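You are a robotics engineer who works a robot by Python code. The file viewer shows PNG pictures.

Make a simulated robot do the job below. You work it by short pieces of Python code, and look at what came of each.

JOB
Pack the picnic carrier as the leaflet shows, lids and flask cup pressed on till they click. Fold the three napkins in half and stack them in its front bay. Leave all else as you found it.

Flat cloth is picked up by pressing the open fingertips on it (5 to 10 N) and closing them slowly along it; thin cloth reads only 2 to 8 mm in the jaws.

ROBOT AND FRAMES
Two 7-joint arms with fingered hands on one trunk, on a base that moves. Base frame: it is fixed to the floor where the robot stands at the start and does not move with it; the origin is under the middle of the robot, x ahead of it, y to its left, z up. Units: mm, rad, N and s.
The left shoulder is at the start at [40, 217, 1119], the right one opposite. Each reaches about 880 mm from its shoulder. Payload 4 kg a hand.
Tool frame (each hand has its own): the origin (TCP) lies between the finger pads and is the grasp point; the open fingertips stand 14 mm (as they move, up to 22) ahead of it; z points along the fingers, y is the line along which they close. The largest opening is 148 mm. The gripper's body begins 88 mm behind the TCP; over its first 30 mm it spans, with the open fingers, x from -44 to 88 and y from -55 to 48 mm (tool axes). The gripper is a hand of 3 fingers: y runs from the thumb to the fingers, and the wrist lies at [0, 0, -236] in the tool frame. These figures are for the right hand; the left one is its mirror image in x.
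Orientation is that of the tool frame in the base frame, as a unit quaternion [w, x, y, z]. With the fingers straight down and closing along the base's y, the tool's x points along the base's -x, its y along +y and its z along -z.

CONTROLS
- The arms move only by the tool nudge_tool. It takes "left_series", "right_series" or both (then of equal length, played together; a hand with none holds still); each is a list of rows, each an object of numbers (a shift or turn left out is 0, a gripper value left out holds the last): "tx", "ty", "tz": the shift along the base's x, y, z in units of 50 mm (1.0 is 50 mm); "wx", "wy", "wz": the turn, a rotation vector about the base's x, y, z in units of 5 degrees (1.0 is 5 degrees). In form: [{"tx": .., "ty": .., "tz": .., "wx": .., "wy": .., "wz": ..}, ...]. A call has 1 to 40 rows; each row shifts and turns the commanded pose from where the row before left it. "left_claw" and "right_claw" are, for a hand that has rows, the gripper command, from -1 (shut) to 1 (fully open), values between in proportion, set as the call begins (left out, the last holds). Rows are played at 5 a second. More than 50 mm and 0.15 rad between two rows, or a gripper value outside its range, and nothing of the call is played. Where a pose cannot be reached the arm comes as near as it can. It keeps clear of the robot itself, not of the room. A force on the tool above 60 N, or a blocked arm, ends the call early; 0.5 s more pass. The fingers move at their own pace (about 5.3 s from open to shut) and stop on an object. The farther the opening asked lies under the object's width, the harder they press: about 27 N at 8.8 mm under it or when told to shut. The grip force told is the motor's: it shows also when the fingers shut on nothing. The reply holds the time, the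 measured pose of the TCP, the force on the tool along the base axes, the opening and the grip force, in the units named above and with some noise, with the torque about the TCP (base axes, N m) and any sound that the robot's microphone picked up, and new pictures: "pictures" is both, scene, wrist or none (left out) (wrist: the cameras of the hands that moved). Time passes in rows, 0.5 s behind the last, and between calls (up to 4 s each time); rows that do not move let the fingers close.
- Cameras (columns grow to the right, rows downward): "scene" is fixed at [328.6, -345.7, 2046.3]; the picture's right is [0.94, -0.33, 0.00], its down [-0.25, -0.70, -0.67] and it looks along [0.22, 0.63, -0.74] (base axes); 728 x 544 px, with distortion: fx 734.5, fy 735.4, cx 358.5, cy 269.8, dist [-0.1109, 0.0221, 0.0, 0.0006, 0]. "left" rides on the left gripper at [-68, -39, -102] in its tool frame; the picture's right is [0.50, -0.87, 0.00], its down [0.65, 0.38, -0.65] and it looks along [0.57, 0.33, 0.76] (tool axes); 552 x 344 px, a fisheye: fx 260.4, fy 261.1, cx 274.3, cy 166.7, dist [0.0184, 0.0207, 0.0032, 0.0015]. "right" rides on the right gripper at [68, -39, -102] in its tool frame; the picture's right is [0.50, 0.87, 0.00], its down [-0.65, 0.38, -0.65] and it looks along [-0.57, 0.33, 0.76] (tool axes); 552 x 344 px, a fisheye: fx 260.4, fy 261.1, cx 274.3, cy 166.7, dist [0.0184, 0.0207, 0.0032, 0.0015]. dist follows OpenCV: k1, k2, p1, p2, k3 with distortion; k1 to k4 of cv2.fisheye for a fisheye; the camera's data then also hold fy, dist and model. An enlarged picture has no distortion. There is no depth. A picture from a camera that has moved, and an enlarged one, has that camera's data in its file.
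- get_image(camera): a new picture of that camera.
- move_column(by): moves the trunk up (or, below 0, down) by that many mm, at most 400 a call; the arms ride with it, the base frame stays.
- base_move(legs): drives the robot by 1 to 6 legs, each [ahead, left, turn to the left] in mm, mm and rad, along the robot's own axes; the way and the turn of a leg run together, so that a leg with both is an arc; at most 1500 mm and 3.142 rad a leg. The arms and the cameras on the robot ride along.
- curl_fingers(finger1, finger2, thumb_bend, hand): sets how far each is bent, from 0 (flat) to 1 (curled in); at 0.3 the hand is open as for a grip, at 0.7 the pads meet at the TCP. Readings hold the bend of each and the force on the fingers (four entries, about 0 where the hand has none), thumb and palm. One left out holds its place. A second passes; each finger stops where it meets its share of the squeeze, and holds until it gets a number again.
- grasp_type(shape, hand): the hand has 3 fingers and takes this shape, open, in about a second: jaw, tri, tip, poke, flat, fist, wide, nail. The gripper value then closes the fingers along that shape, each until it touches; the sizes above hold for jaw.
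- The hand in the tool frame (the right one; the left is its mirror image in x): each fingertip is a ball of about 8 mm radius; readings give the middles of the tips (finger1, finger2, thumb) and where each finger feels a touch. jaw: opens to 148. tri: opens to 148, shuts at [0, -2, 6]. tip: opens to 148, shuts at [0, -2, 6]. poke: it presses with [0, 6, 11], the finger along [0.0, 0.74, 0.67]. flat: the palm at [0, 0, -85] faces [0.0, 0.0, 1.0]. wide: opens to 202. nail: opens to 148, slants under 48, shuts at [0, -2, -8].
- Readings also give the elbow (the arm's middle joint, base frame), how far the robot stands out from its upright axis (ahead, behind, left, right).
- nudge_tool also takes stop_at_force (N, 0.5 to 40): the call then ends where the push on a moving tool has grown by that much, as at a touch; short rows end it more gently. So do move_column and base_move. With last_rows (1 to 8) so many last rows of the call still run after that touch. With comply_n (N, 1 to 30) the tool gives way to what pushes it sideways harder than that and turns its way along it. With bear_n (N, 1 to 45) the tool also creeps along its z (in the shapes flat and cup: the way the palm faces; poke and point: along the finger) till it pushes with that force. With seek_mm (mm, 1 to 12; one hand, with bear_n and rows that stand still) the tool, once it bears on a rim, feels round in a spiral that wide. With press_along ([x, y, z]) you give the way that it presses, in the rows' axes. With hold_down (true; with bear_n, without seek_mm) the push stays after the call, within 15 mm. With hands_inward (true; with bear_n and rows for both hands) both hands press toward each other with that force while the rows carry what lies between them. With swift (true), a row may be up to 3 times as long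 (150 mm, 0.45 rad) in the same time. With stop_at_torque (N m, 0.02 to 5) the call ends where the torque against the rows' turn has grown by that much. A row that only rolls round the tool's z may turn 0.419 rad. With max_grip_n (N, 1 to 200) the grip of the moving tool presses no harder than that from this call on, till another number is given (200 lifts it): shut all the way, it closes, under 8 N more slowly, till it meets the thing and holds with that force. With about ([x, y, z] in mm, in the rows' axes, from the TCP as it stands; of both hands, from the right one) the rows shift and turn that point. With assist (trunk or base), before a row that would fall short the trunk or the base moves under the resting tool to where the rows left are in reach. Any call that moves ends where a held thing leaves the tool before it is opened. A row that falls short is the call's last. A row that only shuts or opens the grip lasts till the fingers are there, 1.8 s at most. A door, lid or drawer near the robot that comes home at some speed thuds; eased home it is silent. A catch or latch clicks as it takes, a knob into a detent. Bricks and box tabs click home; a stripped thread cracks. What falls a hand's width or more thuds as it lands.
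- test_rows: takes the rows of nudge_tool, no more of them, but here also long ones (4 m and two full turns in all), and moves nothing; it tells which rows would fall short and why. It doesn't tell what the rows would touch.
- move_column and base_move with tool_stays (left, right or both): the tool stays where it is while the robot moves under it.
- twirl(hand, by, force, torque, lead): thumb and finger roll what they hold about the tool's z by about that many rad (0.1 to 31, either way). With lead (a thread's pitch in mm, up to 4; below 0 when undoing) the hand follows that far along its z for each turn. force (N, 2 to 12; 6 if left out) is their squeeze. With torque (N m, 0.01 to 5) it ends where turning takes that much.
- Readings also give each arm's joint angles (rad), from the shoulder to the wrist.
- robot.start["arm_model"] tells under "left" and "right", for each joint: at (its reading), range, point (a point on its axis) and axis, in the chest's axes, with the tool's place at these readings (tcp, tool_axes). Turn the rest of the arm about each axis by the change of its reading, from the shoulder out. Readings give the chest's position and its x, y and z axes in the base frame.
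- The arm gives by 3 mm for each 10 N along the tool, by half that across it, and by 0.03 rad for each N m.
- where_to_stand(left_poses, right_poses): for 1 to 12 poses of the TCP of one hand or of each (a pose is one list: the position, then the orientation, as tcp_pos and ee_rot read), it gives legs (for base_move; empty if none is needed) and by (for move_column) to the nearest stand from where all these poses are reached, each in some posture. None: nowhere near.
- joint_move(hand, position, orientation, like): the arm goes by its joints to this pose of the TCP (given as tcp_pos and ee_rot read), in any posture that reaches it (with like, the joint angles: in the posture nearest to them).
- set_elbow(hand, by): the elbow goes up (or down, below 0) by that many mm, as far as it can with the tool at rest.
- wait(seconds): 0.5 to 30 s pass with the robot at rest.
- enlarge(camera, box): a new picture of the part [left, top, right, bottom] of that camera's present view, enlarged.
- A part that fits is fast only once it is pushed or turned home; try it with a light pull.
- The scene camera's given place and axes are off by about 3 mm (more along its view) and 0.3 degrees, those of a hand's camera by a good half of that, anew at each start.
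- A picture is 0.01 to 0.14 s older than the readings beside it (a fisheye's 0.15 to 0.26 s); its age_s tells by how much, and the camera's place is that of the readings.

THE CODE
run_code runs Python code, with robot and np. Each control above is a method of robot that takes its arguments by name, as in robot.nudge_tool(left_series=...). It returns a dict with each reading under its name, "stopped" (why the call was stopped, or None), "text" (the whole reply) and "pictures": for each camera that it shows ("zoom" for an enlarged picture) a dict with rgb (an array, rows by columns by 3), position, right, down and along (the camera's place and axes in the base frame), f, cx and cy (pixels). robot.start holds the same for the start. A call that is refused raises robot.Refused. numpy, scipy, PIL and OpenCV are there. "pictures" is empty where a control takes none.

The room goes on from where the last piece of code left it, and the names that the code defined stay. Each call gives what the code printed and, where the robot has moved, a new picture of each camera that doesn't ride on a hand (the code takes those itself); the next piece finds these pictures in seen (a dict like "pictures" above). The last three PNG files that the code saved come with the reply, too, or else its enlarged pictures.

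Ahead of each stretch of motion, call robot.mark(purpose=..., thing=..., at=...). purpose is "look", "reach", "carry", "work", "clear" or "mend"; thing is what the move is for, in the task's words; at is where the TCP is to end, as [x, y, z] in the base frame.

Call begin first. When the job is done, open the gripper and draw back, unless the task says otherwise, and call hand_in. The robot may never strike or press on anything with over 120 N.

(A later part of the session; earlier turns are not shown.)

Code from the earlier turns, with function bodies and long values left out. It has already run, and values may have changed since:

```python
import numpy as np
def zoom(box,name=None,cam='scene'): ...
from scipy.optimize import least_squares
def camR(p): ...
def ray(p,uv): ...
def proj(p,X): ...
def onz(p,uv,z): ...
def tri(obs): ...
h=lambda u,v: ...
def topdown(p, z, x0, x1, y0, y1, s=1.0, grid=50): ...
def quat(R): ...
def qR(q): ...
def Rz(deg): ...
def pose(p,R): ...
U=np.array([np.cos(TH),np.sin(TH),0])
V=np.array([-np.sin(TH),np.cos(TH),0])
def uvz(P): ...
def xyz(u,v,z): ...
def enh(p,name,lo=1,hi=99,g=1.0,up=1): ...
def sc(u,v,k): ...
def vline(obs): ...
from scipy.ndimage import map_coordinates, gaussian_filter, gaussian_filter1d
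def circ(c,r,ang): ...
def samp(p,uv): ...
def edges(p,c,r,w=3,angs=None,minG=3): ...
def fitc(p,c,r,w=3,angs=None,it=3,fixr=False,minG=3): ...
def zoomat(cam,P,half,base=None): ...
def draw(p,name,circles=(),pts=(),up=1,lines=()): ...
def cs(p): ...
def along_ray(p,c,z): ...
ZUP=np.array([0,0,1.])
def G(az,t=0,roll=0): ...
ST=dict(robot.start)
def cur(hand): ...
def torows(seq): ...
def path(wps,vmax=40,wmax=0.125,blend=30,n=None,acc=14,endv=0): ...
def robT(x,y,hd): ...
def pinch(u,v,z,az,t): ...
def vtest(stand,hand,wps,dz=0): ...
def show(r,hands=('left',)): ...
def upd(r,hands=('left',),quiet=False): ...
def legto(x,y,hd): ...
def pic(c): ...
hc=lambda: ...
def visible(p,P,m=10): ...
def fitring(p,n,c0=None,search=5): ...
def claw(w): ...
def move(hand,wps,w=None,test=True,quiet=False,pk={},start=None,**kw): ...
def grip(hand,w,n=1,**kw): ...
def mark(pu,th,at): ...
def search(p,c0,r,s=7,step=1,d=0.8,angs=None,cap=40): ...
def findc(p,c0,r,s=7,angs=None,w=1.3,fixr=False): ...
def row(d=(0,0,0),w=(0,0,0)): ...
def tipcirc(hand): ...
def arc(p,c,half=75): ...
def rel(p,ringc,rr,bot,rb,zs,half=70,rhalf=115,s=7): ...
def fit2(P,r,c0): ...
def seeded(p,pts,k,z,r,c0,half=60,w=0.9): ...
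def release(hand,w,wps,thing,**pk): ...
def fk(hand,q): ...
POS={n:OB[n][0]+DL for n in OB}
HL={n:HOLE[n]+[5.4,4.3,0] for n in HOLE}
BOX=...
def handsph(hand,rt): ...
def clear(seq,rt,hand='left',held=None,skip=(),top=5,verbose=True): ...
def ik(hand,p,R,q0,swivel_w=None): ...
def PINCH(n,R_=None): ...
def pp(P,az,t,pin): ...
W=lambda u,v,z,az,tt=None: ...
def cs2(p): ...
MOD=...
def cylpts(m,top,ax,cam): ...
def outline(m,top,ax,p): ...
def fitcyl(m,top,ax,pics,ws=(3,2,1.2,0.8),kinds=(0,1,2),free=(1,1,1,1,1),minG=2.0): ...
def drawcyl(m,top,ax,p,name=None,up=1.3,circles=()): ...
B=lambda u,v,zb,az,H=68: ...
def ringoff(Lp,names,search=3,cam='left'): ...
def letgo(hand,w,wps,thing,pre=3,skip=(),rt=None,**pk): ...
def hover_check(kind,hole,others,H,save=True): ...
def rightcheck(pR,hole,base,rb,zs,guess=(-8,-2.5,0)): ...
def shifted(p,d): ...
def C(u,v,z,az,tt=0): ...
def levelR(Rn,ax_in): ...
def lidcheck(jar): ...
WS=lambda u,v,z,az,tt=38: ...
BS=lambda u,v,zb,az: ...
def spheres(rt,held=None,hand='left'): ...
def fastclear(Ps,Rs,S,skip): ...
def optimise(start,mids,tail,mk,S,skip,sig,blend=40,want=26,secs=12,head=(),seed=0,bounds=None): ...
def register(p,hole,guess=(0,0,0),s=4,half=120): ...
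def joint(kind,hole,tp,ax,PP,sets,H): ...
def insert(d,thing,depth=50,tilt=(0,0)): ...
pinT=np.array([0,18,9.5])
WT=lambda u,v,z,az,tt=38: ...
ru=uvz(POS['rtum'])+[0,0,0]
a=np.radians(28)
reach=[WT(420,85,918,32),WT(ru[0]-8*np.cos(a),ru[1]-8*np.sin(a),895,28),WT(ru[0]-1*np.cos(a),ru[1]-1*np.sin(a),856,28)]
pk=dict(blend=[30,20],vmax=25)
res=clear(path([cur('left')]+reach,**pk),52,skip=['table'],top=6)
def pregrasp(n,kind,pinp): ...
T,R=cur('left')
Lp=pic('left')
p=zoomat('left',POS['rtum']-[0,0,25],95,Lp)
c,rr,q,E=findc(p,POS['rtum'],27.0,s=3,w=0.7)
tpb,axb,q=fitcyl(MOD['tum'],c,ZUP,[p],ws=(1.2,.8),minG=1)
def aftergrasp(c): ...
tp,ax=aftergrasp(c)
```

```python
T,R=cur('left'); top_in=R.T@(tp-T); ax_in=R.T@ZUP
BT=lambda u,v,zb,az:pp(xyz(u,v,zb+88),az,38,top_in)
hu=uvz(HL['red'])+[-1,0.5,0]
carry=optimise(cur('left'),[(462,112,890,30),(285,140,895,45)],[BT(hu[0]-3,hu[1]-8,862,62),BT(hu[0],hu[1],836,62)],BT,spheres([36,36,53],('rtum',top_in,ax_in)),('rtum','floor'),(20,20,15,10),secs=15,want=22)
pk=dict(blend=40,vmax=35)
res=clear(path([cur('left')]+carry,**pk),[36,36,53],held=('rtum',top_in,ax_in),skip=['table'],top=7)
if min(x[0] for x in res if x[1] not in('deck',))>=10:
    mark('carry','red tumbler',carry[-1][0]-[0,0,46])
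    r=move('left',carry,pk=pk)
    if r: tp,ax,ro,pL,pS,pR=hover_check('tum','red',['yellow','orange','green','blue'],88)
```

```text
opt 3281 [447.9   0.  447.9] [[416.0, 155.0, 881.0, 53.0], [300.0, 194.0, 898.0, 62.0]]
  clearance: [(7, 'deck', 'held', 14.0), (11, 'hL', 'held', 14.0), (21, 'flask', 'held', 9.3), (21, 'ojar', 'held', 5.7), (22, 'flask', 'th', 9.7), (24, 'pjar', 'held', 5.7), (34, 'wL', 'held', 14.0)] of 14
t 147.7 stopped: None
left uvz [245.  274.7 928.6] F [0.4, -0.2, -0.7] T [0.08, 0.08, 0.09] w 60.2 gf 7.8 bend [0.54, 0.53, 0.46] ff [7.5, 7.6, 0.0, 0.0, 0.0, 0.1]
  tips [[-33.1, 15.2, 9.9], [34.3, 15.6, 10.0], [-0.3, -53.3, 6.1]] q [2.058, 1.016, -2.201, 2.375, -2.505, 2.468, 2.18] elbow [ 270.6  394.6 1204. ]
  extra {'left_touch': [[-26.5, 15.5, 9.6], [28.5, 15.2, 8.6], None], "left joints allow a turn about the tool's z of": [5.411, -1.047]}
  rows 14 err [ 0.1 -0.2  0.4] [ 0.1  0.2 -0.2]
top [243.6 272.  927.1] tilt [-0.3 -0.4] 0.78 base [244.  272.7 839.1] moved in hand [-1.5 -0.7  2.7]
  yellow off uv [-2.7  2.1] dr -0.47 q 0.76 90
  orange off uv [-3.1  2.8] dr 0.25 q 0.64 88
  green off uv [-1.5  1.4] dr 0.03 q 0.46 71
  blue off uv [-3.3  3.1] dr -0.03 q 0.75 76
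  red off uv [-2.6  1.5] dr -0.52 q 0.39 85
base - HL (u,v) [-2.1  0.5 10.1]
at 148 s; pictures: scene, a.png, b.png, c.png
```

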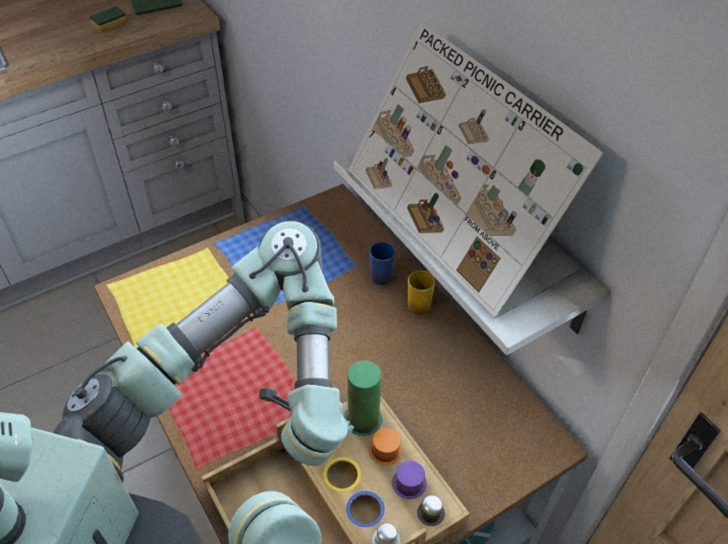

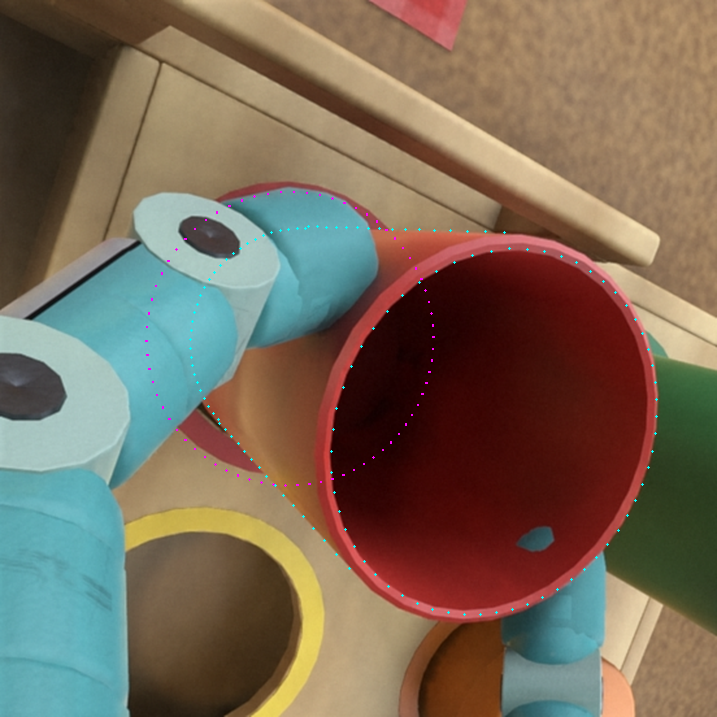

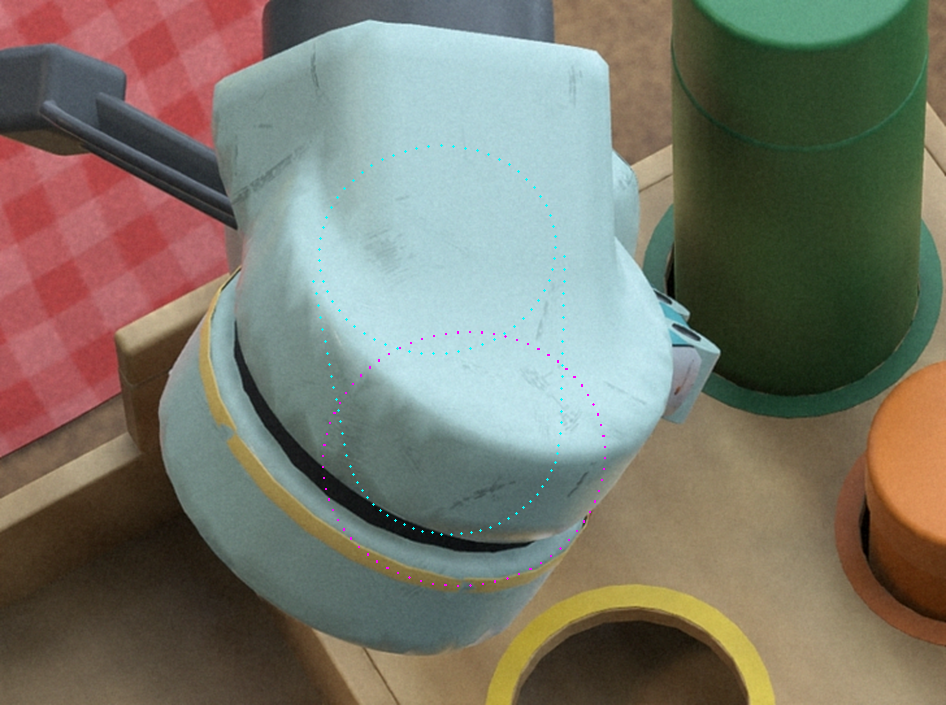

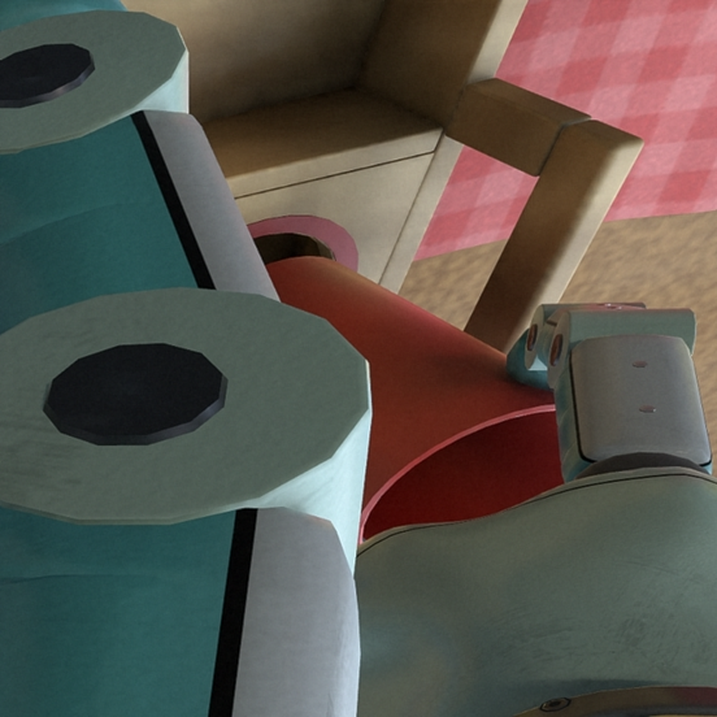

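```python
r=insert(-U*0.8+V*1.1,'red tumbler',50)
def seated(kind,H):
    T,R=cur('left'); Lp=pic('left'); tp0=T+R@top_in; print('top by arm',uvz(tp0))
    pL=zoomat('left',tp0-[0,0,20],95,Lp)
    tp,ax,q=fitcyl(MOD[kind],tp0+[0,0,2],R@ax_in,[pL],kinds=(0,2)); print('top',uvz(tp),'tilt',np.degrees([ax@U,ax@V]),q); drawcyl(MOD[kind],tp,ax,pL,'a.png')
    return tp
tp=seated('tum',88)
```

```text
t 150.8 stopped: stopped in row 13 (left hand): the force on the tool changed by as much as was asked; the commanded pose now lies on the row's line, as far along as the tool got
left uvz [244.5 275.6 883.4] F [0.1, -0.2, -0.1] T [0.08, 0.07, 0.04] w 59.6 gf 7.9 bend [0.54, 0.54, 0.46] ff [7.9, 7.8, 0.0, 0.0, 0.1, 0.1]
  tips [[-32.3, 14.0, 9.9], [32.8, 13.7, 10.4], [-0.3, -53.3, 6.1]] q [1.902, 1.016, -2.194, 2.365, -2.571, 2.393, 2.276] elbow [ 278.2  387.  1173. ]
  extra {'left_touch': [[-28.3, 13.9, 9.8], [27.9, 13.6, 8.4], None], "left joints allow a turn about the tool's z of": [5.411, -0.873], 'stopped in row 13 (left hand)': "the force on the tool changed by as much as was asked; the commanded pose now lies on the row's line, as far along as the tool got"}
top by arm [244.7 273.4 879.2]
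top [243.1 273.6 882.9] tilt [-0.9 -1. ] 0.8
at 151 s; pictures: scene, a.png
```

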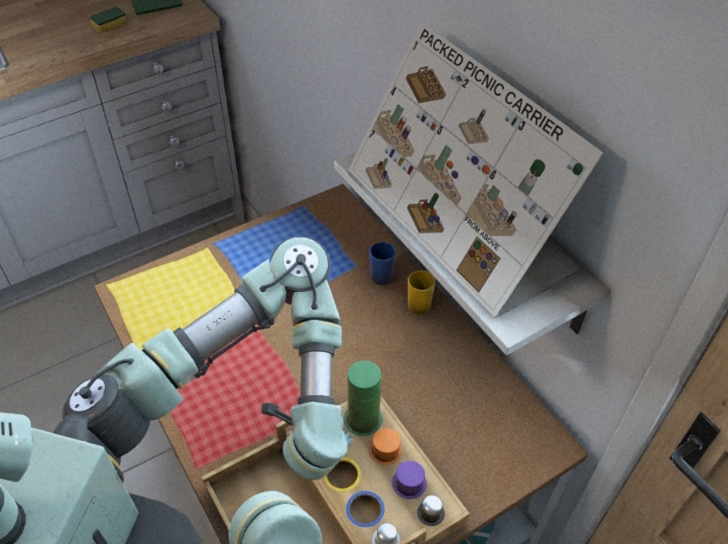

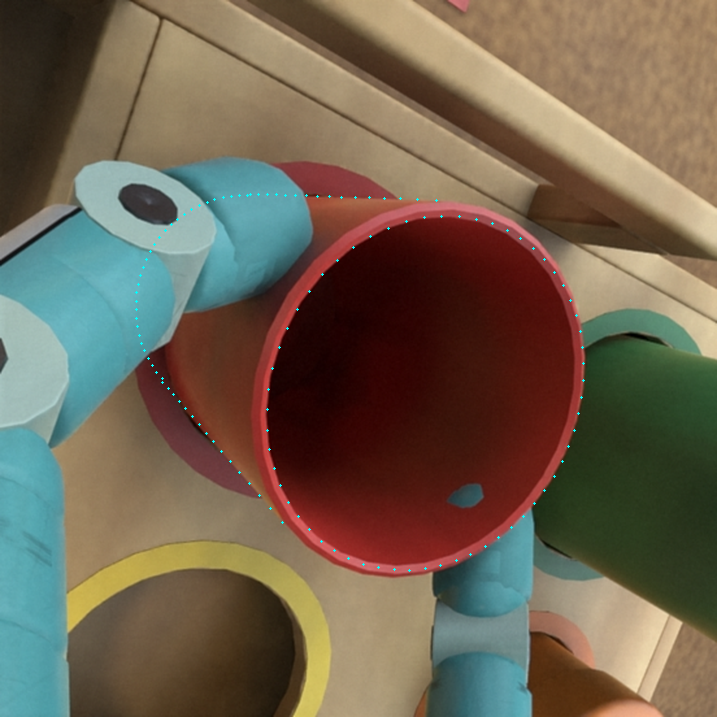

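```python
POS['rtum']=np.r_[HL['red'][:2],878.5]
T,R=cur('left'); r=letgo('left',78,[(T+[0,0,42],R)],'red tumbler',pre=2,skip=['deck'],rt=47)
yu=uvz(POS['ytum'])+[1,1,0]; print(yu); TT=42
reach=optimise(cur('left'),[(260,400,925,40,40),(480,470,900,10,42)],[WT(yu[0]-22,yu[1]-2,878,5,TT),WT(yu[0]-1,yu[1],856,5,TT)],WT,spheres(52),('table','floor'),(20,20,20,8,2),secs=15,bounds=([0,0,0,-130,36],[900,900,1200,70,44]))
res=clear(path([cur('left')]+reach,blend=40),52,skip=['table'],top=6)
top_in=pinT+G(0,TT).T@[0,0,13]; ax_in=G(0,TT).T@ZUP; hu=uvz(HL['yellow'])
BT=lambda u,v,zb,az:pp(xyz(u,v,zb+88),az,TT,top_in)
carry=optimise(reach[-1],[(520,460,805,5),(250,400,895,10),(215,230,900,35)],[BT(hu[0]-3,hu[1]-2,870,48),BT(hu[0],hu[1],836,48)],BT,spheres([36,36,53],('ytum',top_in,ax_in)),('ytum','floor'),(20,20,15,10),secs=20,want=22)
clear(path([reach[-1]]+carry,blend=40),[36,36,53],held=('ytum',top_in,ax_in),skip=['table'],top=7)
print(robot.test_rows(left_series=torows([cur('left')]+reach+carry+[BT(hu[0],hu[1],789,48)]))['text'])
```

```text
clearance: [(5, 'rtum', 'f2', 1.3), (22, 'hL', 'f1', 0.0), (34, 'flask', 'f2', 0.0), (36, 'wL', 'f1', 0.0), (43, 'ojar', 'f2', 0.0)] of 4
t 153.9 stopped: None
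left uvz [244.5 276.2 925.6] F [0.0, 0.0, -0.7] T [0.08, 0.02, 0.0] w 78.4 gf 0.0 bend [0.49, 0.49, 0.49] ff [0.0, 0.0, 0.1, 0.0, 0.0, 0.1]
  tips [[-41.1, 23.7, 6.3], [40.8, 22.5, 6.2], [0.5, -47.1, 5.4]] q [2.046, 1.023, -2.197, 2.381, -2.515, 2.47, 2.182] elbow [ 271.   396.6 1201. ]
  extra {"left joints allow a turn about the tool's z of": [5.411, -1.047]}
[607.2 477.2 867. ]
  opt 2733 [598.6   0.3 596.8] [[272.0, 357.0, 954.0, 8.0, 40.0], [456.0, 450.0, 906.0, 7.0, 41.0]]
  clearance: [(10, 'ytum', 'f2', 21.0), (22, 'shelf', 'wrist', 19.0), (23, 'rtum', 'f2', 0.7), (26, 'flask', 'f2', 10.3), (29, 'btum', 'f1', 21.0), (39, 'hL', 'f1', 2.0)] of 21
  opt 3044 [685.5   0.  685.4] [[476.0, 442.0, 831.0, 8.0], [281.0, 359.0, 901.0, 10.0], [238.0, 200.0, 902.0, 43.0]]
  clearance: [(7, 'deck', 'held', 19.0), (18, 'rtum', 'held', 15.7), (21, 'flask', 'held', 12.7), (22, 'flask', 'f2', 8.3), (28, 'shelf', 'wrist', 0.3), (31, 'hL', 'held', 10.3), (36, 'btum', 'f1', 0.0)] of 19
left hand would fall short: row 1, 2, 3, 4, 5, 6, 7 (row 1: joint 4 at its end (1 is at the shoulder); short by 73.0 mm and 0.698 rad; another posture of the arm reaches the last pose; with assist the robot looks for a place from which the rows are in reach)
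left fingertips at the last pose, as now bent (base frame): [[471.0, 255.0, 863.0], [542.0, 213.0, 864.0], [533.0, 279.0, 910.0]]
at 154 s; pictures: scene
```

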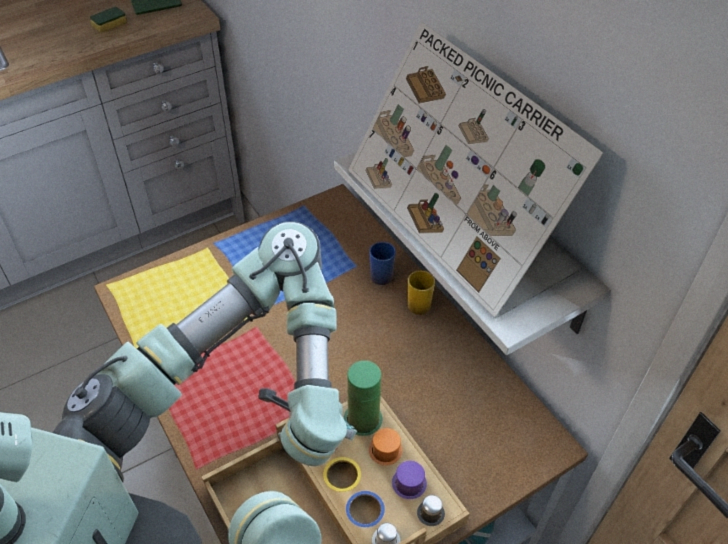

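```python
SH=fk('left',ST['left_joint angles'])[2][1]
_fc=fastclear
def fastclear(Ps,Rs,S,skip):
    c=_fc(Ps,Rs,S,skip); d=np.linalg.norm(Ps+Rs@np.array([0,0,-236.])-SH,axis=1)
    return np.minimum(c,np.minimum(d-280,660-d))
reach=optimise(cur('left'),[(262,290,945,50,20),(290,400,930,30,10),(500,465,895,10,40)],[WT(yu[0]-22,yu[1]-2,878,5,TT),WT(yu[0]-1,yu[1],856,5,TT)],WT,spheres(52),('table','floor'),(20,20,20,8,5),secs=25,bounds=([0,0,0,-130,0],[900,900,1200,70,44]))
res=clear(path([cur('left')]+reach,blend=40),52,skip=['table'],top=6)
carry=optimise(reach[-1],[(560,420,805,5),(500,200,885,25),(300,150,890,48)],[BT(hu[0]+2,hu[1]-6,870,48),BT(hu[0],hu[1],836,48)],BT,spheres([36,36,53],('ytum',top_in,ax_in)),('ytum','floor'),(20,20,15,10),secs=25,want=22)
clear(path([reach[-1]]+carry,blend=40),[36,36,53],held=('ytum',top_in,ax_in),skip=['table'],top=7)
print(robot.test_rows(left_series=torows([cur('left')]+reach+carry+[BT(hu[0],hu[1],789,48)]))['text'])
```

```text
opt 4133 [664.9   0.1 664.5] [[249.0, 267.0, 915.0, 49.0, 15.0], [273.0, 368.0, 923.0, 11.0, 13.0], [486.0, 461.0, 889.0, 6.0, 35.0]]
  clearance: [(10, 'ytum', 'f2', 21.0), (22, 'shelf', 'wrist', 19.0), (23, 'rtum', 'f2', 0.3), (26, 'flask', 'f2', 11.7), (29, 'btum', 'f1', 21.0), (41, 'hL', 'f1', 0.0)] of 21
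  opt 3886 [659.1   0.1 658.8] [[562.0, 409.0, 810.0, 21.0], [449.0, 207.0, 883.0, 48.0], [296.0, 177.0, 889.0, 48.0]]
  clearance: [(7, 'deck', 'held', 18.0), (19, 'ojar', 'held', 14.3), (20, 'rtum', 'held', 18.0), (22, 'flask', 'f1', 11.7), (23, 'shelf', 'wrist', 3.3), (27, 'flask', 'held', 12.3), (27, 'pjar', 'held', 13.0)] of 18
every row is in reach
left fingertips at the last pose, as now bent (base frame): [[471.0, 255.0, 863.0], [542.0, 213.0, 864.0], [533.0, 279.0, 910.0]]
at 154 s; pictures: scene
```

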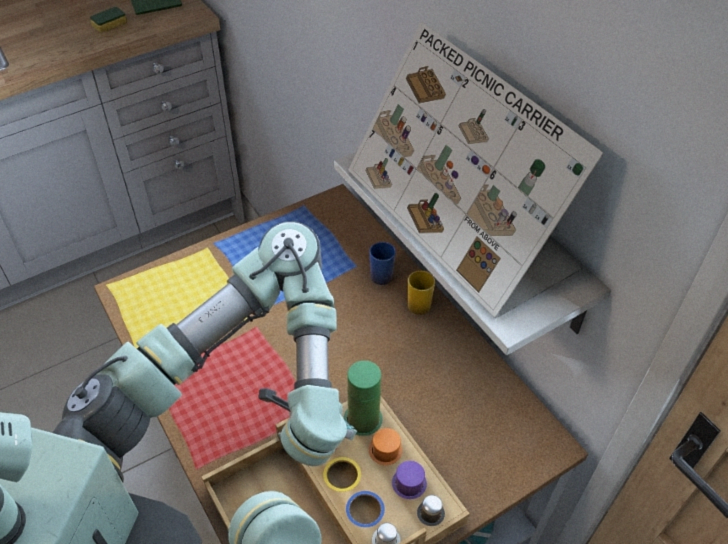

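```python
mark('reach','yellow tumbler',reach[-1][0])
r=move('left',reach,w=90,pk=dict(blend=40))
def pregrasp(n):
    T,R=cur('left'); Lp=pic('left'); p=zoomat('left',POS[n]-[0,0,25],95,Lp)
    c=search(p,POS[n],26.7,s=5,step=0.5,d=0.5,cap=80); c,rr,q,E=fitc(p,c,26.7,w=0.7,it=1); print('inner rim',uvz(c),round(rr,2),round(q,2),'rel pinch',uvz(c)-uvz(T+R@pinT))
    drawcyl(MOD['tum'],c,ZUP,p,'a.png'); draw(Lp,'b.png',[(POS[k],29) for k in ('ytum','btum')],up=2); return c
c=pregrasp('ytum')
```

```text
t 158.6 stopped: None
left uvz [613.3 477.8 875.3] F [-0.9, 0.0, -0.3] T [0.12, -0.09, 0.02] w 89.9 gf 0.1 bend [0.46, 0.46, 0.46] ff [0.1, 0.0, 0.1, 0.1, 0.0, 0.0]
  tips [[-45.0, 26.5, 6.7], [45.9, 26.0, 6.3], [0.0, -52.8, 5.3]] q [1.96, 1.587, -2.182, 1.29, -2.299, 0.904, 0.623] elbow [ 196.6  565.4 1111. ]
  extra {"left joints allow a turn about the tool's z of": [3.491, -2.269]}
  rows 21 err [0.1 0.  0.2] [-0.3 -0.3  0.3]
inner rim [608.9 476.9 867. ] 26.86 1.0 rel pinch [ 2.5 -0.1 10.8]
at 159 s; pictures: scene, a.png, b.png
```

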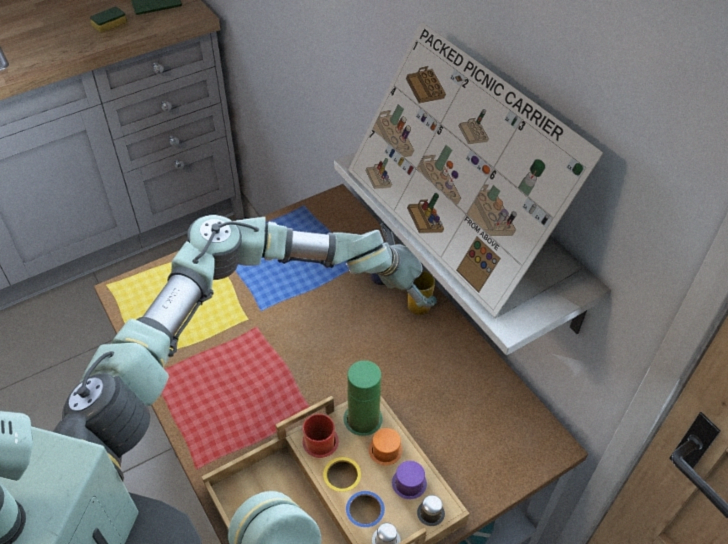

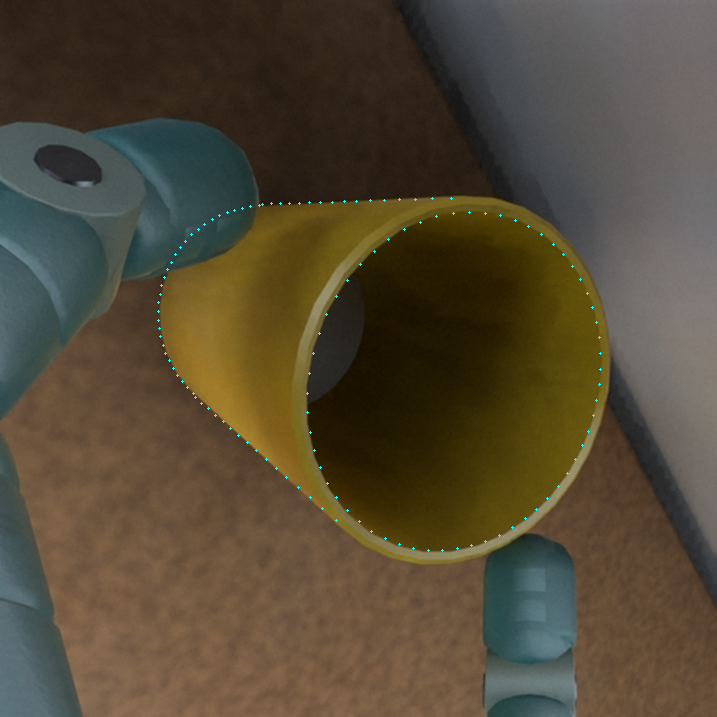

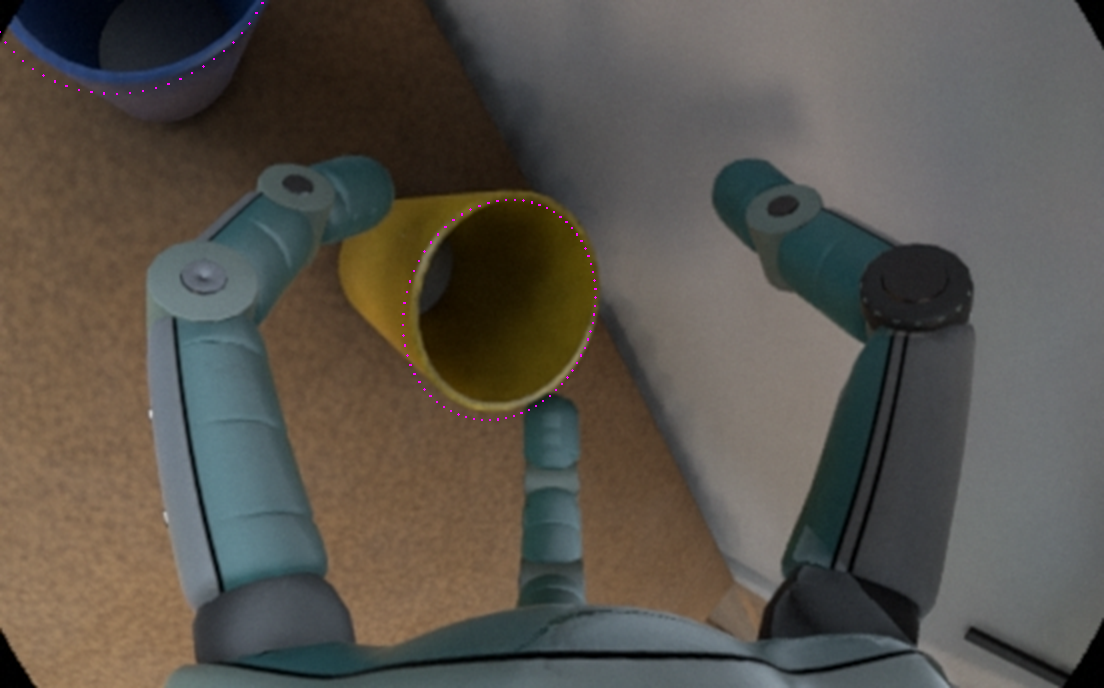

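```python
MOD['tum']['rt']=26.85
mark('reach','yellow tumbler',cur('left')[0])
r=upd(robot.curl_fingers(finger1=0.66,finger2=0.66,hand='left'))
tp,ax=aftergrasp(c)
T,R=cur('left'); top_in=R.T@(tp-T); ax_in=R.T@ZUP
hu=uvz(HL['yellow'])+[-2,1,0]
carry=[BT(564,409,812,21),BT(451,205,885,48),BT(296,175,891,48),BT(hu[0]+2,hu[1]-6,870,48),BT(hu[0],hu[1],836,48)]
pk=dict(blend=40,vmax=35)
res=clear(path([cur('left')]+carry,**pk),[36,36,53],held=('ytum',top_in,ax_in),skip=['table'],top=7)
if min(ST['left_finger forces'][:2])>4 and np.degrees(np.arccos(ax[2]))<4 and min(x[0] for x in res if x[1] not in('deck',))>=12:
    mark('carry','yellow tumbler',carry[-1][0]-[0,0,46])
    r=move('left',carry,pk=pk)
    if r: tp,ax,ro,pL,pS,pR=hover_check('tum','yellow',['red','orange','purple','blue'],88)
```

```text
t 160.2 stopped: None
left uvz [613.3 477.7 875.1] F [-0.9, 0.1, -0.4] T [0.1, -0.11, 0.0] w 61.9 gf 7.0 bend [0.53, 0.54, 0.46] ff [7.1, 7.2, 0.0, 0.0, 0.0, 0.0]
  tips [[-33.7, 16.6, 8.9], [32.7, 15.5, 9.2], [0.0, -52.8, 5.3]] q [1.958, 1.587, -2.182, 1.292, -2.299, 0.904, 0.623] elbow [ 196.6  565.4 1111. ]
  extra {'left_mean force': [-0.99, 0.04, -0.27], 'left_touch': [[-29.2, 16.5, 10.3], [26.7, 14.9, 10.1], None], 'right_mean force': [-0.09, 0.13, -0.12]}
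held [614.  477.8 871.8] tilt [0.7 1.4] 0.78 base [612.8 475.6 783.8]
  clearance: [(7, 'deck', 'held', 20.0), (20, 'rtum', 'held', 20.0), (21, 'ojar', 'held', 16.3), (22, 'flask', 'f1', 9.7), (26, 'shelf', 'wrist', 2.7), (28, 'flask', 'held', 13.7), (28, 'pjar', 'held', 14.7)] of 20
t 164.9 stopped: None
left uvz [244.6 195.1 928.5] F [0.0, -0.6, -0.6] T [0.16, 0.05, 0.07] w 61.9 gf 7.0 bend [0.53, 0.54, 0.46] ff [7.0, 7.0, 0.1, 0.0, 0.0, 0.1]
  tips [[-33.7, 16.6, 8.9], [32.7, 15.5, 9.2], [0.0, -52.8, 5.3]] q [1.986, 0.74, -2.166, 2.314, -2.492, 2.403, 2.187] elbow [ 271.9  294.4 1220. ]
  extra {'left_touch': [[-28.4, 16.1, 9.9], [26.9, 15.4, 9.3], None], "left joints allow a turn about the tool's z of": [5.411, -1.047]}
  rows 20 err [-0.7 -0.3  1.2] [ 0.1 -0.1 -0.3]
top [243.7 195.  925.5] tilt [0.4 0.5] 0.85 base [243.1 194.2 837.5] moved in hand [-1.1 -0.8  0.4]
  red off uv [-2.1  1. ] dr -0.12 q 0.69 90
  orange off uv [-2.2 -3.1] dr 0.08 q 0.41 71
  purple off uv [-2.8  1.2] dr -0.07 q 0.59 82
  blue off uv [-2.6  1.6] dr -0.23 q 0.89 90
  yellow off uv [-3.9  1.6] dr 0.07 q 0.51 84
base - HL (u,v) [-4.6 -0.5  8.5]
at 165 s; pictures: scene, a.png, b.png, c.png
```

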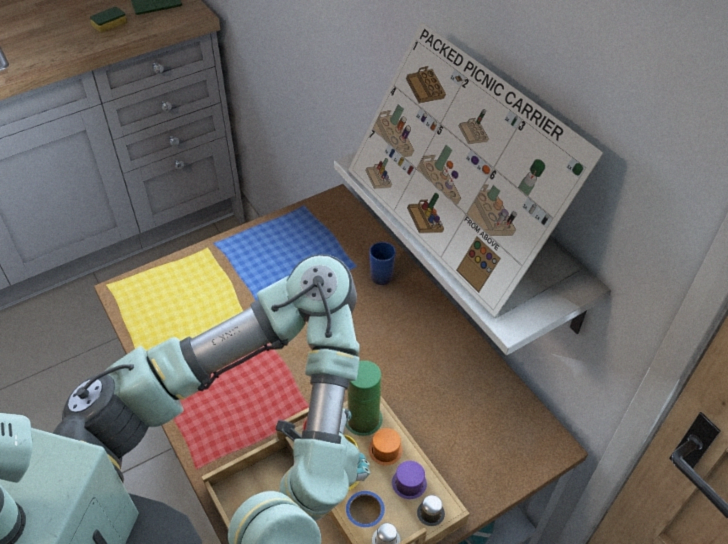

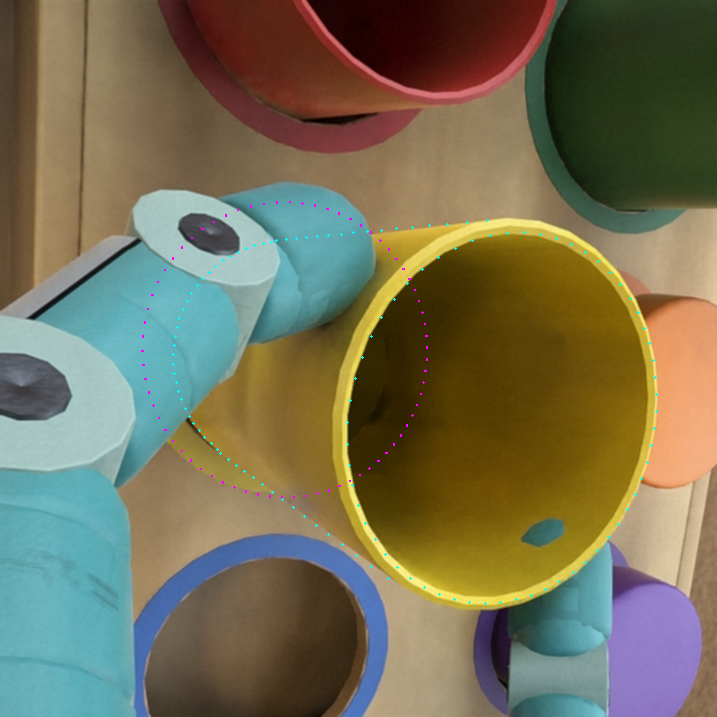

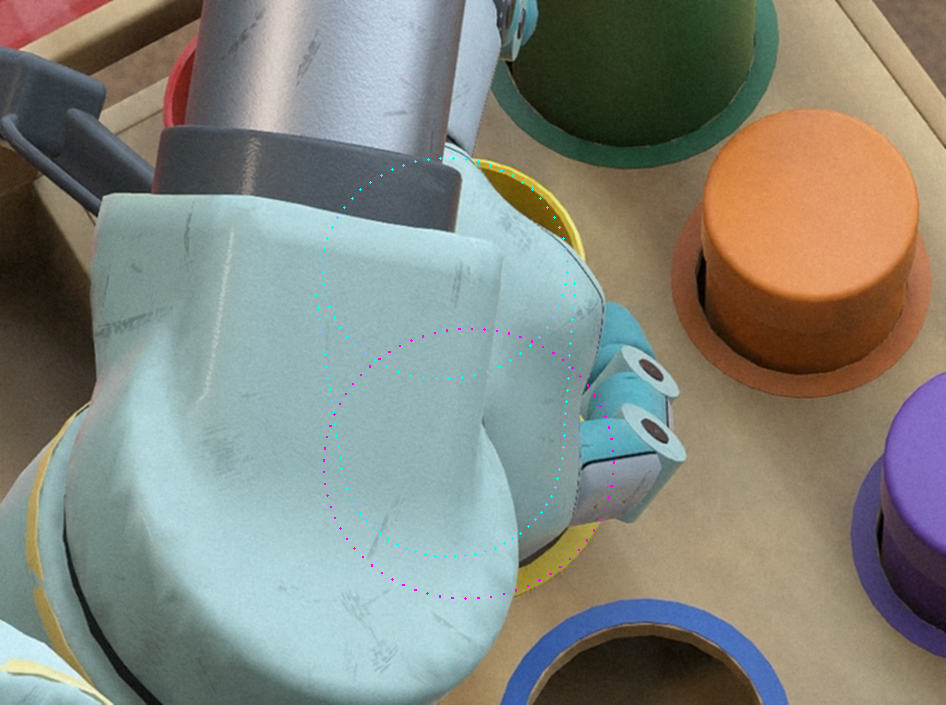

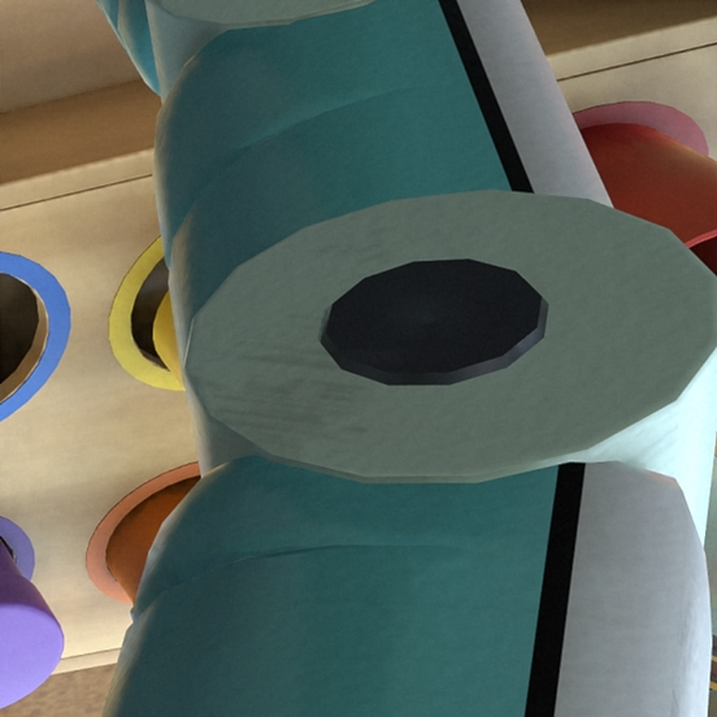

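```python
def rimfit(p,c,r=26.85,w=2.5):
    c=np.array(c,float)
    for w_ in (w,1.2):
        E=[]; rs=np.arange(r-w_,r+w_+.01,0.05)
        for a in np.radians(np.arange(0,360,3)):
            uv=proj(p,c+np.c_[rs*np.cos(a),rs*np.sin(a),0*rs]); H,W_=p['rgb'].shape[:2]
            if uv.min()<2 or uv[:,0].max()>W_-3 or uv[:,1].max()>H-3: continue
            g_=gaussian_filter1d(samp(p,uv).sum(1),3,order=1); m=g_.max()
            i=np.where(g_>0.6*m)[0][0]
            while i+1<len(g_) and g_[i+1]>g_[i]: i+=1
            if m>0.6 and 0<i<len(rs)-1: E.append(uv[i])
        E=np.array(E)
        s=least_squares(lambda x:np.linalg.norm(onz(p,E,x[2])[:,:2]-x[:2],axis=1)-r,c,loss='cauchy',f_scale=0.3); c=s.x
    return c,round(float(np.mean(np.abs(s.fun)<0.3)),2),len(E)
c,q,n=rimfit(pL,tp); print(uvz(c)-uvz(HL['yellow']),q,n)
tp2,ax2,q=fitcyl(MOD['tum'],c,ZUP,[pL],ws=(2,1.2,.8),free=(0,0,0,1,1),kinds=(1,2),minG=1); print(np.degrees([ax2@U,ax2@V]),q,uvz(tp2-88*ax2)-uvz(HL['yellow']))
drawcyl(MOD['tum'],tp2,ax2,pL,'a.png',up=1.6,circles=[(HL['yellow']-U*2.4+V*1.3,33.7),(HL['yellow']-U*2.4+V*1.3,27.5)])
```

```text
[-2.5  0.1 92.9] 0.93 120
[1.  0.6] 0.83 [-4.  -0.9  4.9]
at 165 s; pictures: a.png
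```

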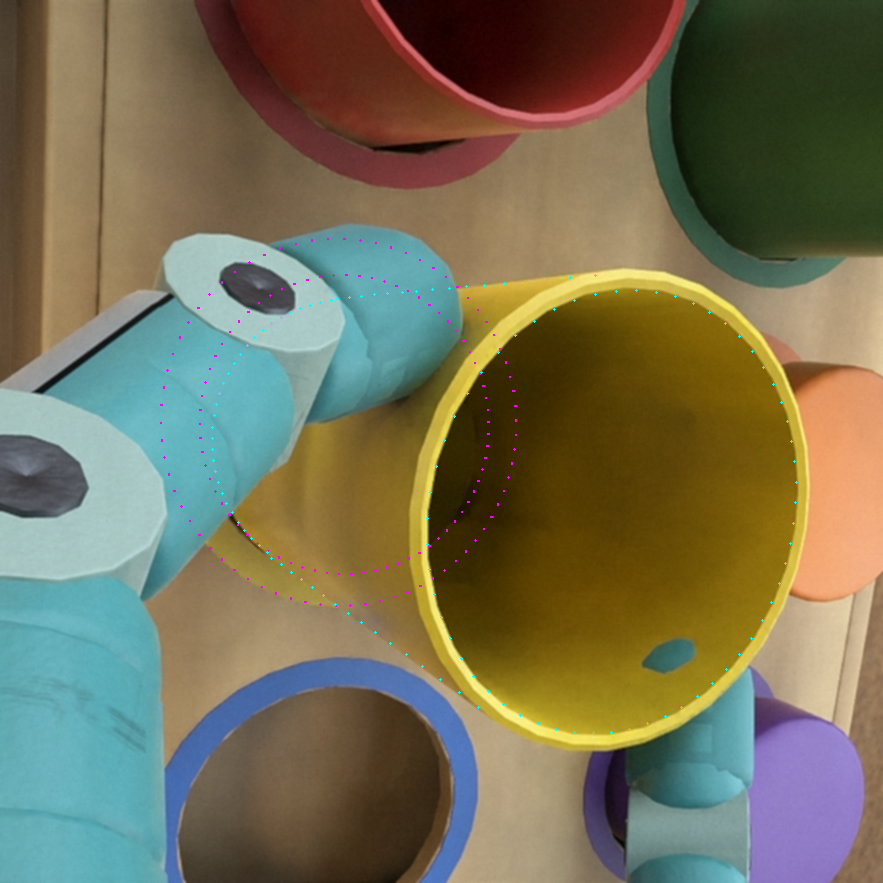

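```python
T,R=cur('left'); top_in=R.T@(c-T)
r=insert(U*1.4+V*2.0,'yellow tumbler',50,(0.8,0.5))
def seated():
    T,R=cur('left'); Lp=pic('left'); tp0=T+R@top_in; print('top by arm',uvz(tp0))
    pL=zoomat('left',tp0-[0,0,20],95,Lp); c,q,n=rimfit(pL,tp0); print('rim',uvz(c),q); drawcyl(MOD['tum'],c,ZUP,pL,'a.png'); return c
c=seated()
```

```text
t 167.9 stopped: stopped in row 12 (left hand): the force on the tool changed by as much as was asked; the commanded pose now lies on the row's line, as far along as the tool got
left uvz [245.6 196.3 884.5] F [0.2, -0.5, -0.2] T [0.15, 0.05, 0.07] w 60.8 gf 7.6 bend [0.53, 0.54, 0.46] ff [7.7, 7.8, 0.1, 0.0, 0.0, 0.0]
  tips [[-33.5, 15.0, 10.4], [32.2, 13.9, 10.3], [0.0, -52.8, 5.3]] q [1.864, 0.737, -2.185, 2.297, -2.567, 2.356, 2.26] elbow [ 279.4  285.8 1187. ]
  extra {'left_touch': [[-29.0, 13.9, 9.5], [27.3, 12.7, 10.6], None], "left joints allow a turn about the tool's z of": [5.585, -1.047], 'stopped in row 12 (left hand)': "the force on the tool changed by as much as was asked; the commanded pose now lies on the row's line, as far along as the tool got"}
top by arm [246.3 196.1 877.9]
rim [246.6 196.8 879.4] 1.0
at 168 s; pictures: scene, a.png
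```

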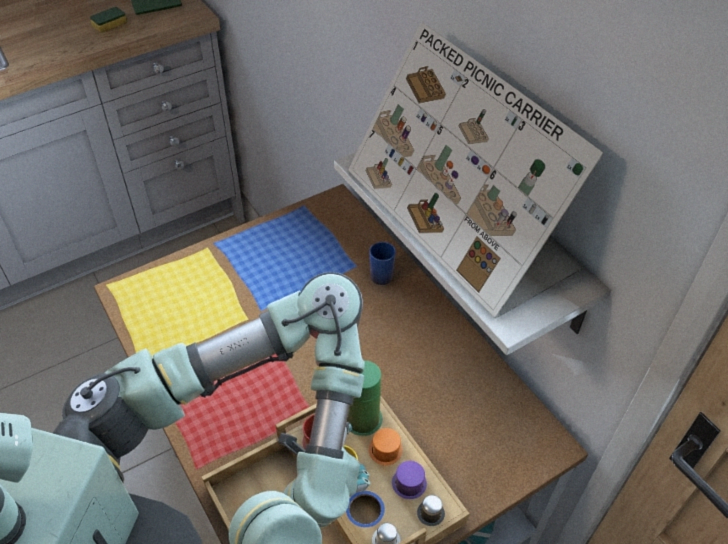

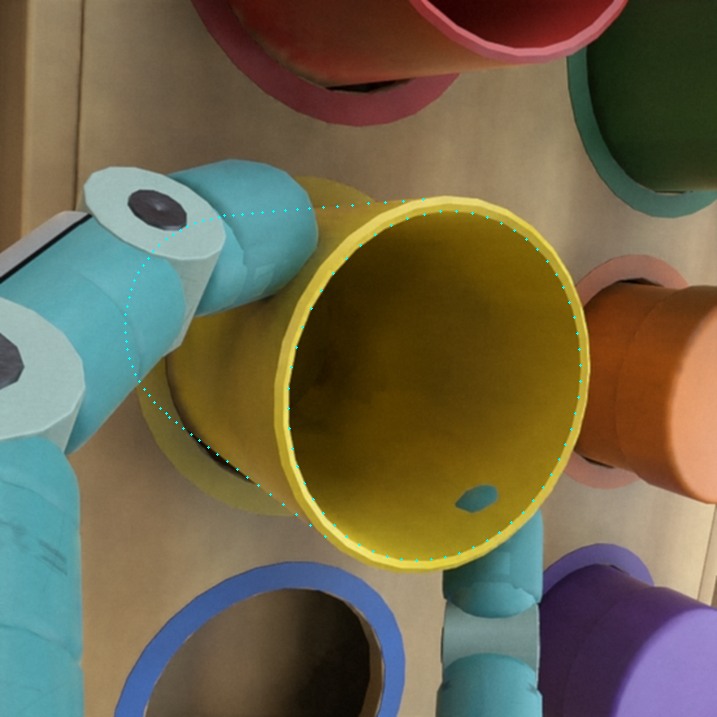

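```python
POS['ytum']=np.r_[HL['yellow'][:2],878.5]
T,R=cur('left'); r=letgo('left',80,[(T+[0,0,42],R)],'yellow tumbler',pre=2,skip=['deck'],rt=48)
bu=uvz(POS['btum'])+[2.5,2,0]; print(bu); TT=42; AZ=-15; a=np.radians(AZ)
reach=optimise(cur('left'),[(245,230,930,35,15),(280,390,925,5,13),(480,590,890,-10,36)],[WT(bu[0]-22*np.cos(a),bu[1]-22*np.sin(a),878,AZ,TT),WT(bu[0]-1,bu[1],856,AZ,TT)],WT,spheres(52),('table','floor'),(20,20,20,8,5),secs=20,bounds=([0,0,0,-130,0],[900,900,1200,70,44]))
res=clear(path([cur('left')]+reach,blend=40),52,skip=['table'],top=6)
hu=uvz(HL['blue'])
carry=optimise(reach[-1],[(520,560,810,-25),(260,400,900,-75),(235,180,905,-85)],[BT(hu[0],hu[1]+1,875,-85),BT(hu[0],hu[1],836,-85)],BT,spheres([36,36,53],('btum',top_in,ax_in)),('btum','floor'),(20,20,15,10),secs=25,want=22)
clear(path([reach[-1]]+carry,blend=40),[36,36,53],held=('btum',top_in,ax_in),skip=['table'],top=7)
fin=BT(hu[0],hu[1],789,-85); clear([fin,fin],47,skip=['deck'])
print(robot.test_rows(left_series=torows([cur('left')]+reach+carry+[fin]))['text'])
```

```text
clearance: [(6, 'ytum', 'f2', 0.0), (34, 'rtum', 'f1', 0.0), (42, 'flask', 'th', 0.0), (48, 'pjar', 'f2', 0.7), (48, 'salt', 'f2', 0.0)] of 4
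t 171.5 stopped: None
left uvz [244.9 196.  927.1] F [-0.2, -0.3, -0.6] T [0.15, -0.02, 0.01] w 80.9 gf 0.2 bend [0.48, 0.48, 0.49] ff [0.0, 0.0, 0.0, 0.0, 0.0, 0.0]
  tips [[-42.1, 24.4, 6.1], [41.3, 24.4, 5.4], [-0.1, -48.4, 5.1]] q [1.983, 0.744, -2.168, 2.316, -2.498, 2.403, 2.187] elbow [ 273.1  295.2 1219. ]
  extra {"left joints allow a turn about the tool's z of": [5.411, -1.047]}
[583.5 594.7 865.7]
  opt 3170 [816.    0.1 815.2] [[228.0, 228.0, 983.0, 39.0, 16.0], [275.0, 378.0, 960.0, 29.0, 17.0], [462.0, 528.0, 906.0, 3.0, 32.0]]
  clearance: [(8, 'btum', 'f2', 21.0), (24, 'ytum', 'f2', 0.0), (26, 'flask', 'f2', 8.3), (34, 'shelf', 'wrist', 19.0), (43, 'rtum', 'f1', 0.0), (59, 'pjar', 'f2', 0.0)] of 21
  opt 3191 [856.5   0.1 856.3] [[505.0, 519.0, 814.0, -24.0], [253.0, 301.0, 915.0, -73.0], [246.0, 119.0, 899.0, -83.0]]
  clearance: [(7, 'deck', 'held', 21.0), (15, 'ytum', 'held', 17.7), (20, 'flask', 'held', 11.7), (22, 'flask', 'f1', 14.0), (22, 'salt', 'held', 21.0), (25, 'hL', 'held', 10.7), (26, 'rtum', 'held', 12.0)] of 21
  clearance: [(18, 'pjar', 'f1', 0.0), (19, 'ytum', 'f1', 0.0), (25, 'ojar', 'f1', 0.0), (42, 'salt', 'th', 1.0), (45, 'flask', 'palm', 1.0)] of 1
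every row is in reach
left fingertips at the last pose, as now bent (base frame): [[564.0, 190.0, 862.0], [483.0, 167.0, 861.0], [538.0, 126.0, 910.0]]
at 172 s; pictures: scene
```

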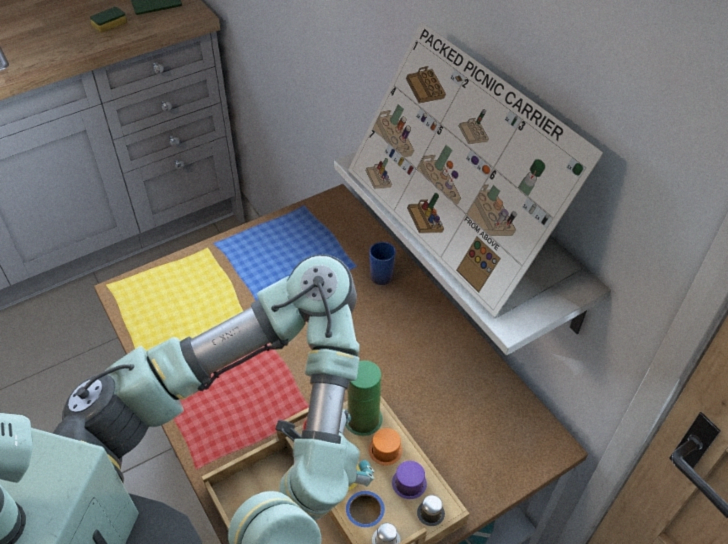

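```python
mark('reach','blue tumbler',reach[-1][0])
r=move('left',reach,w=90,pk=dict(blend=40))
T,R=cur('left'); Lp=pic('left'); p=zoomat('left',POS['btum']-[0,0,25],95,Lp)
c,q,n=rimfit(p,xyz(bu[0],bu[1],867),w=3.5); print('rim',uvz(c),q,n,'rel pinch',uvz(c)-uvz(T+R@pinT)); drawcyl(MOD['tum'],c,ZUP,p,'a.png')
Zn=cs2(zoom([85,190,370,480]))
```

```text
t 177.1 stopped: None
left uvz [590.  592.8 874.1] F [-1.1, 0.0, -0.1] T [0.15, -0.1, 0.07] w 90.4 gf 0.0 bend [0.46, 0.46, 0.46] ff [0.1, 0.0, 0.0, 0.1, 0.0, 0.1]
  tips [[-46.0, 26.2, 5.3], [46.1, 26.2, 5.6], [0.2, -53.4, 5.6]] q [2.306, 1.785, -2.234, 0.934, -1.74, 0.976, -0.63] elbow [ 157.6  599.8 1069. ]
  extra {"left joints allow a turn about the tool's z of": [2.269, -3.665]}
  rows 21 err [ 0.7  0.  -1. ] [0.2 0.4 0.1]
rim [581.8 591.8 867.7] 1.0 120 rel pinch [-1.3 -2.9 12.7]
at 177 s; pictures: scene, a.png
```

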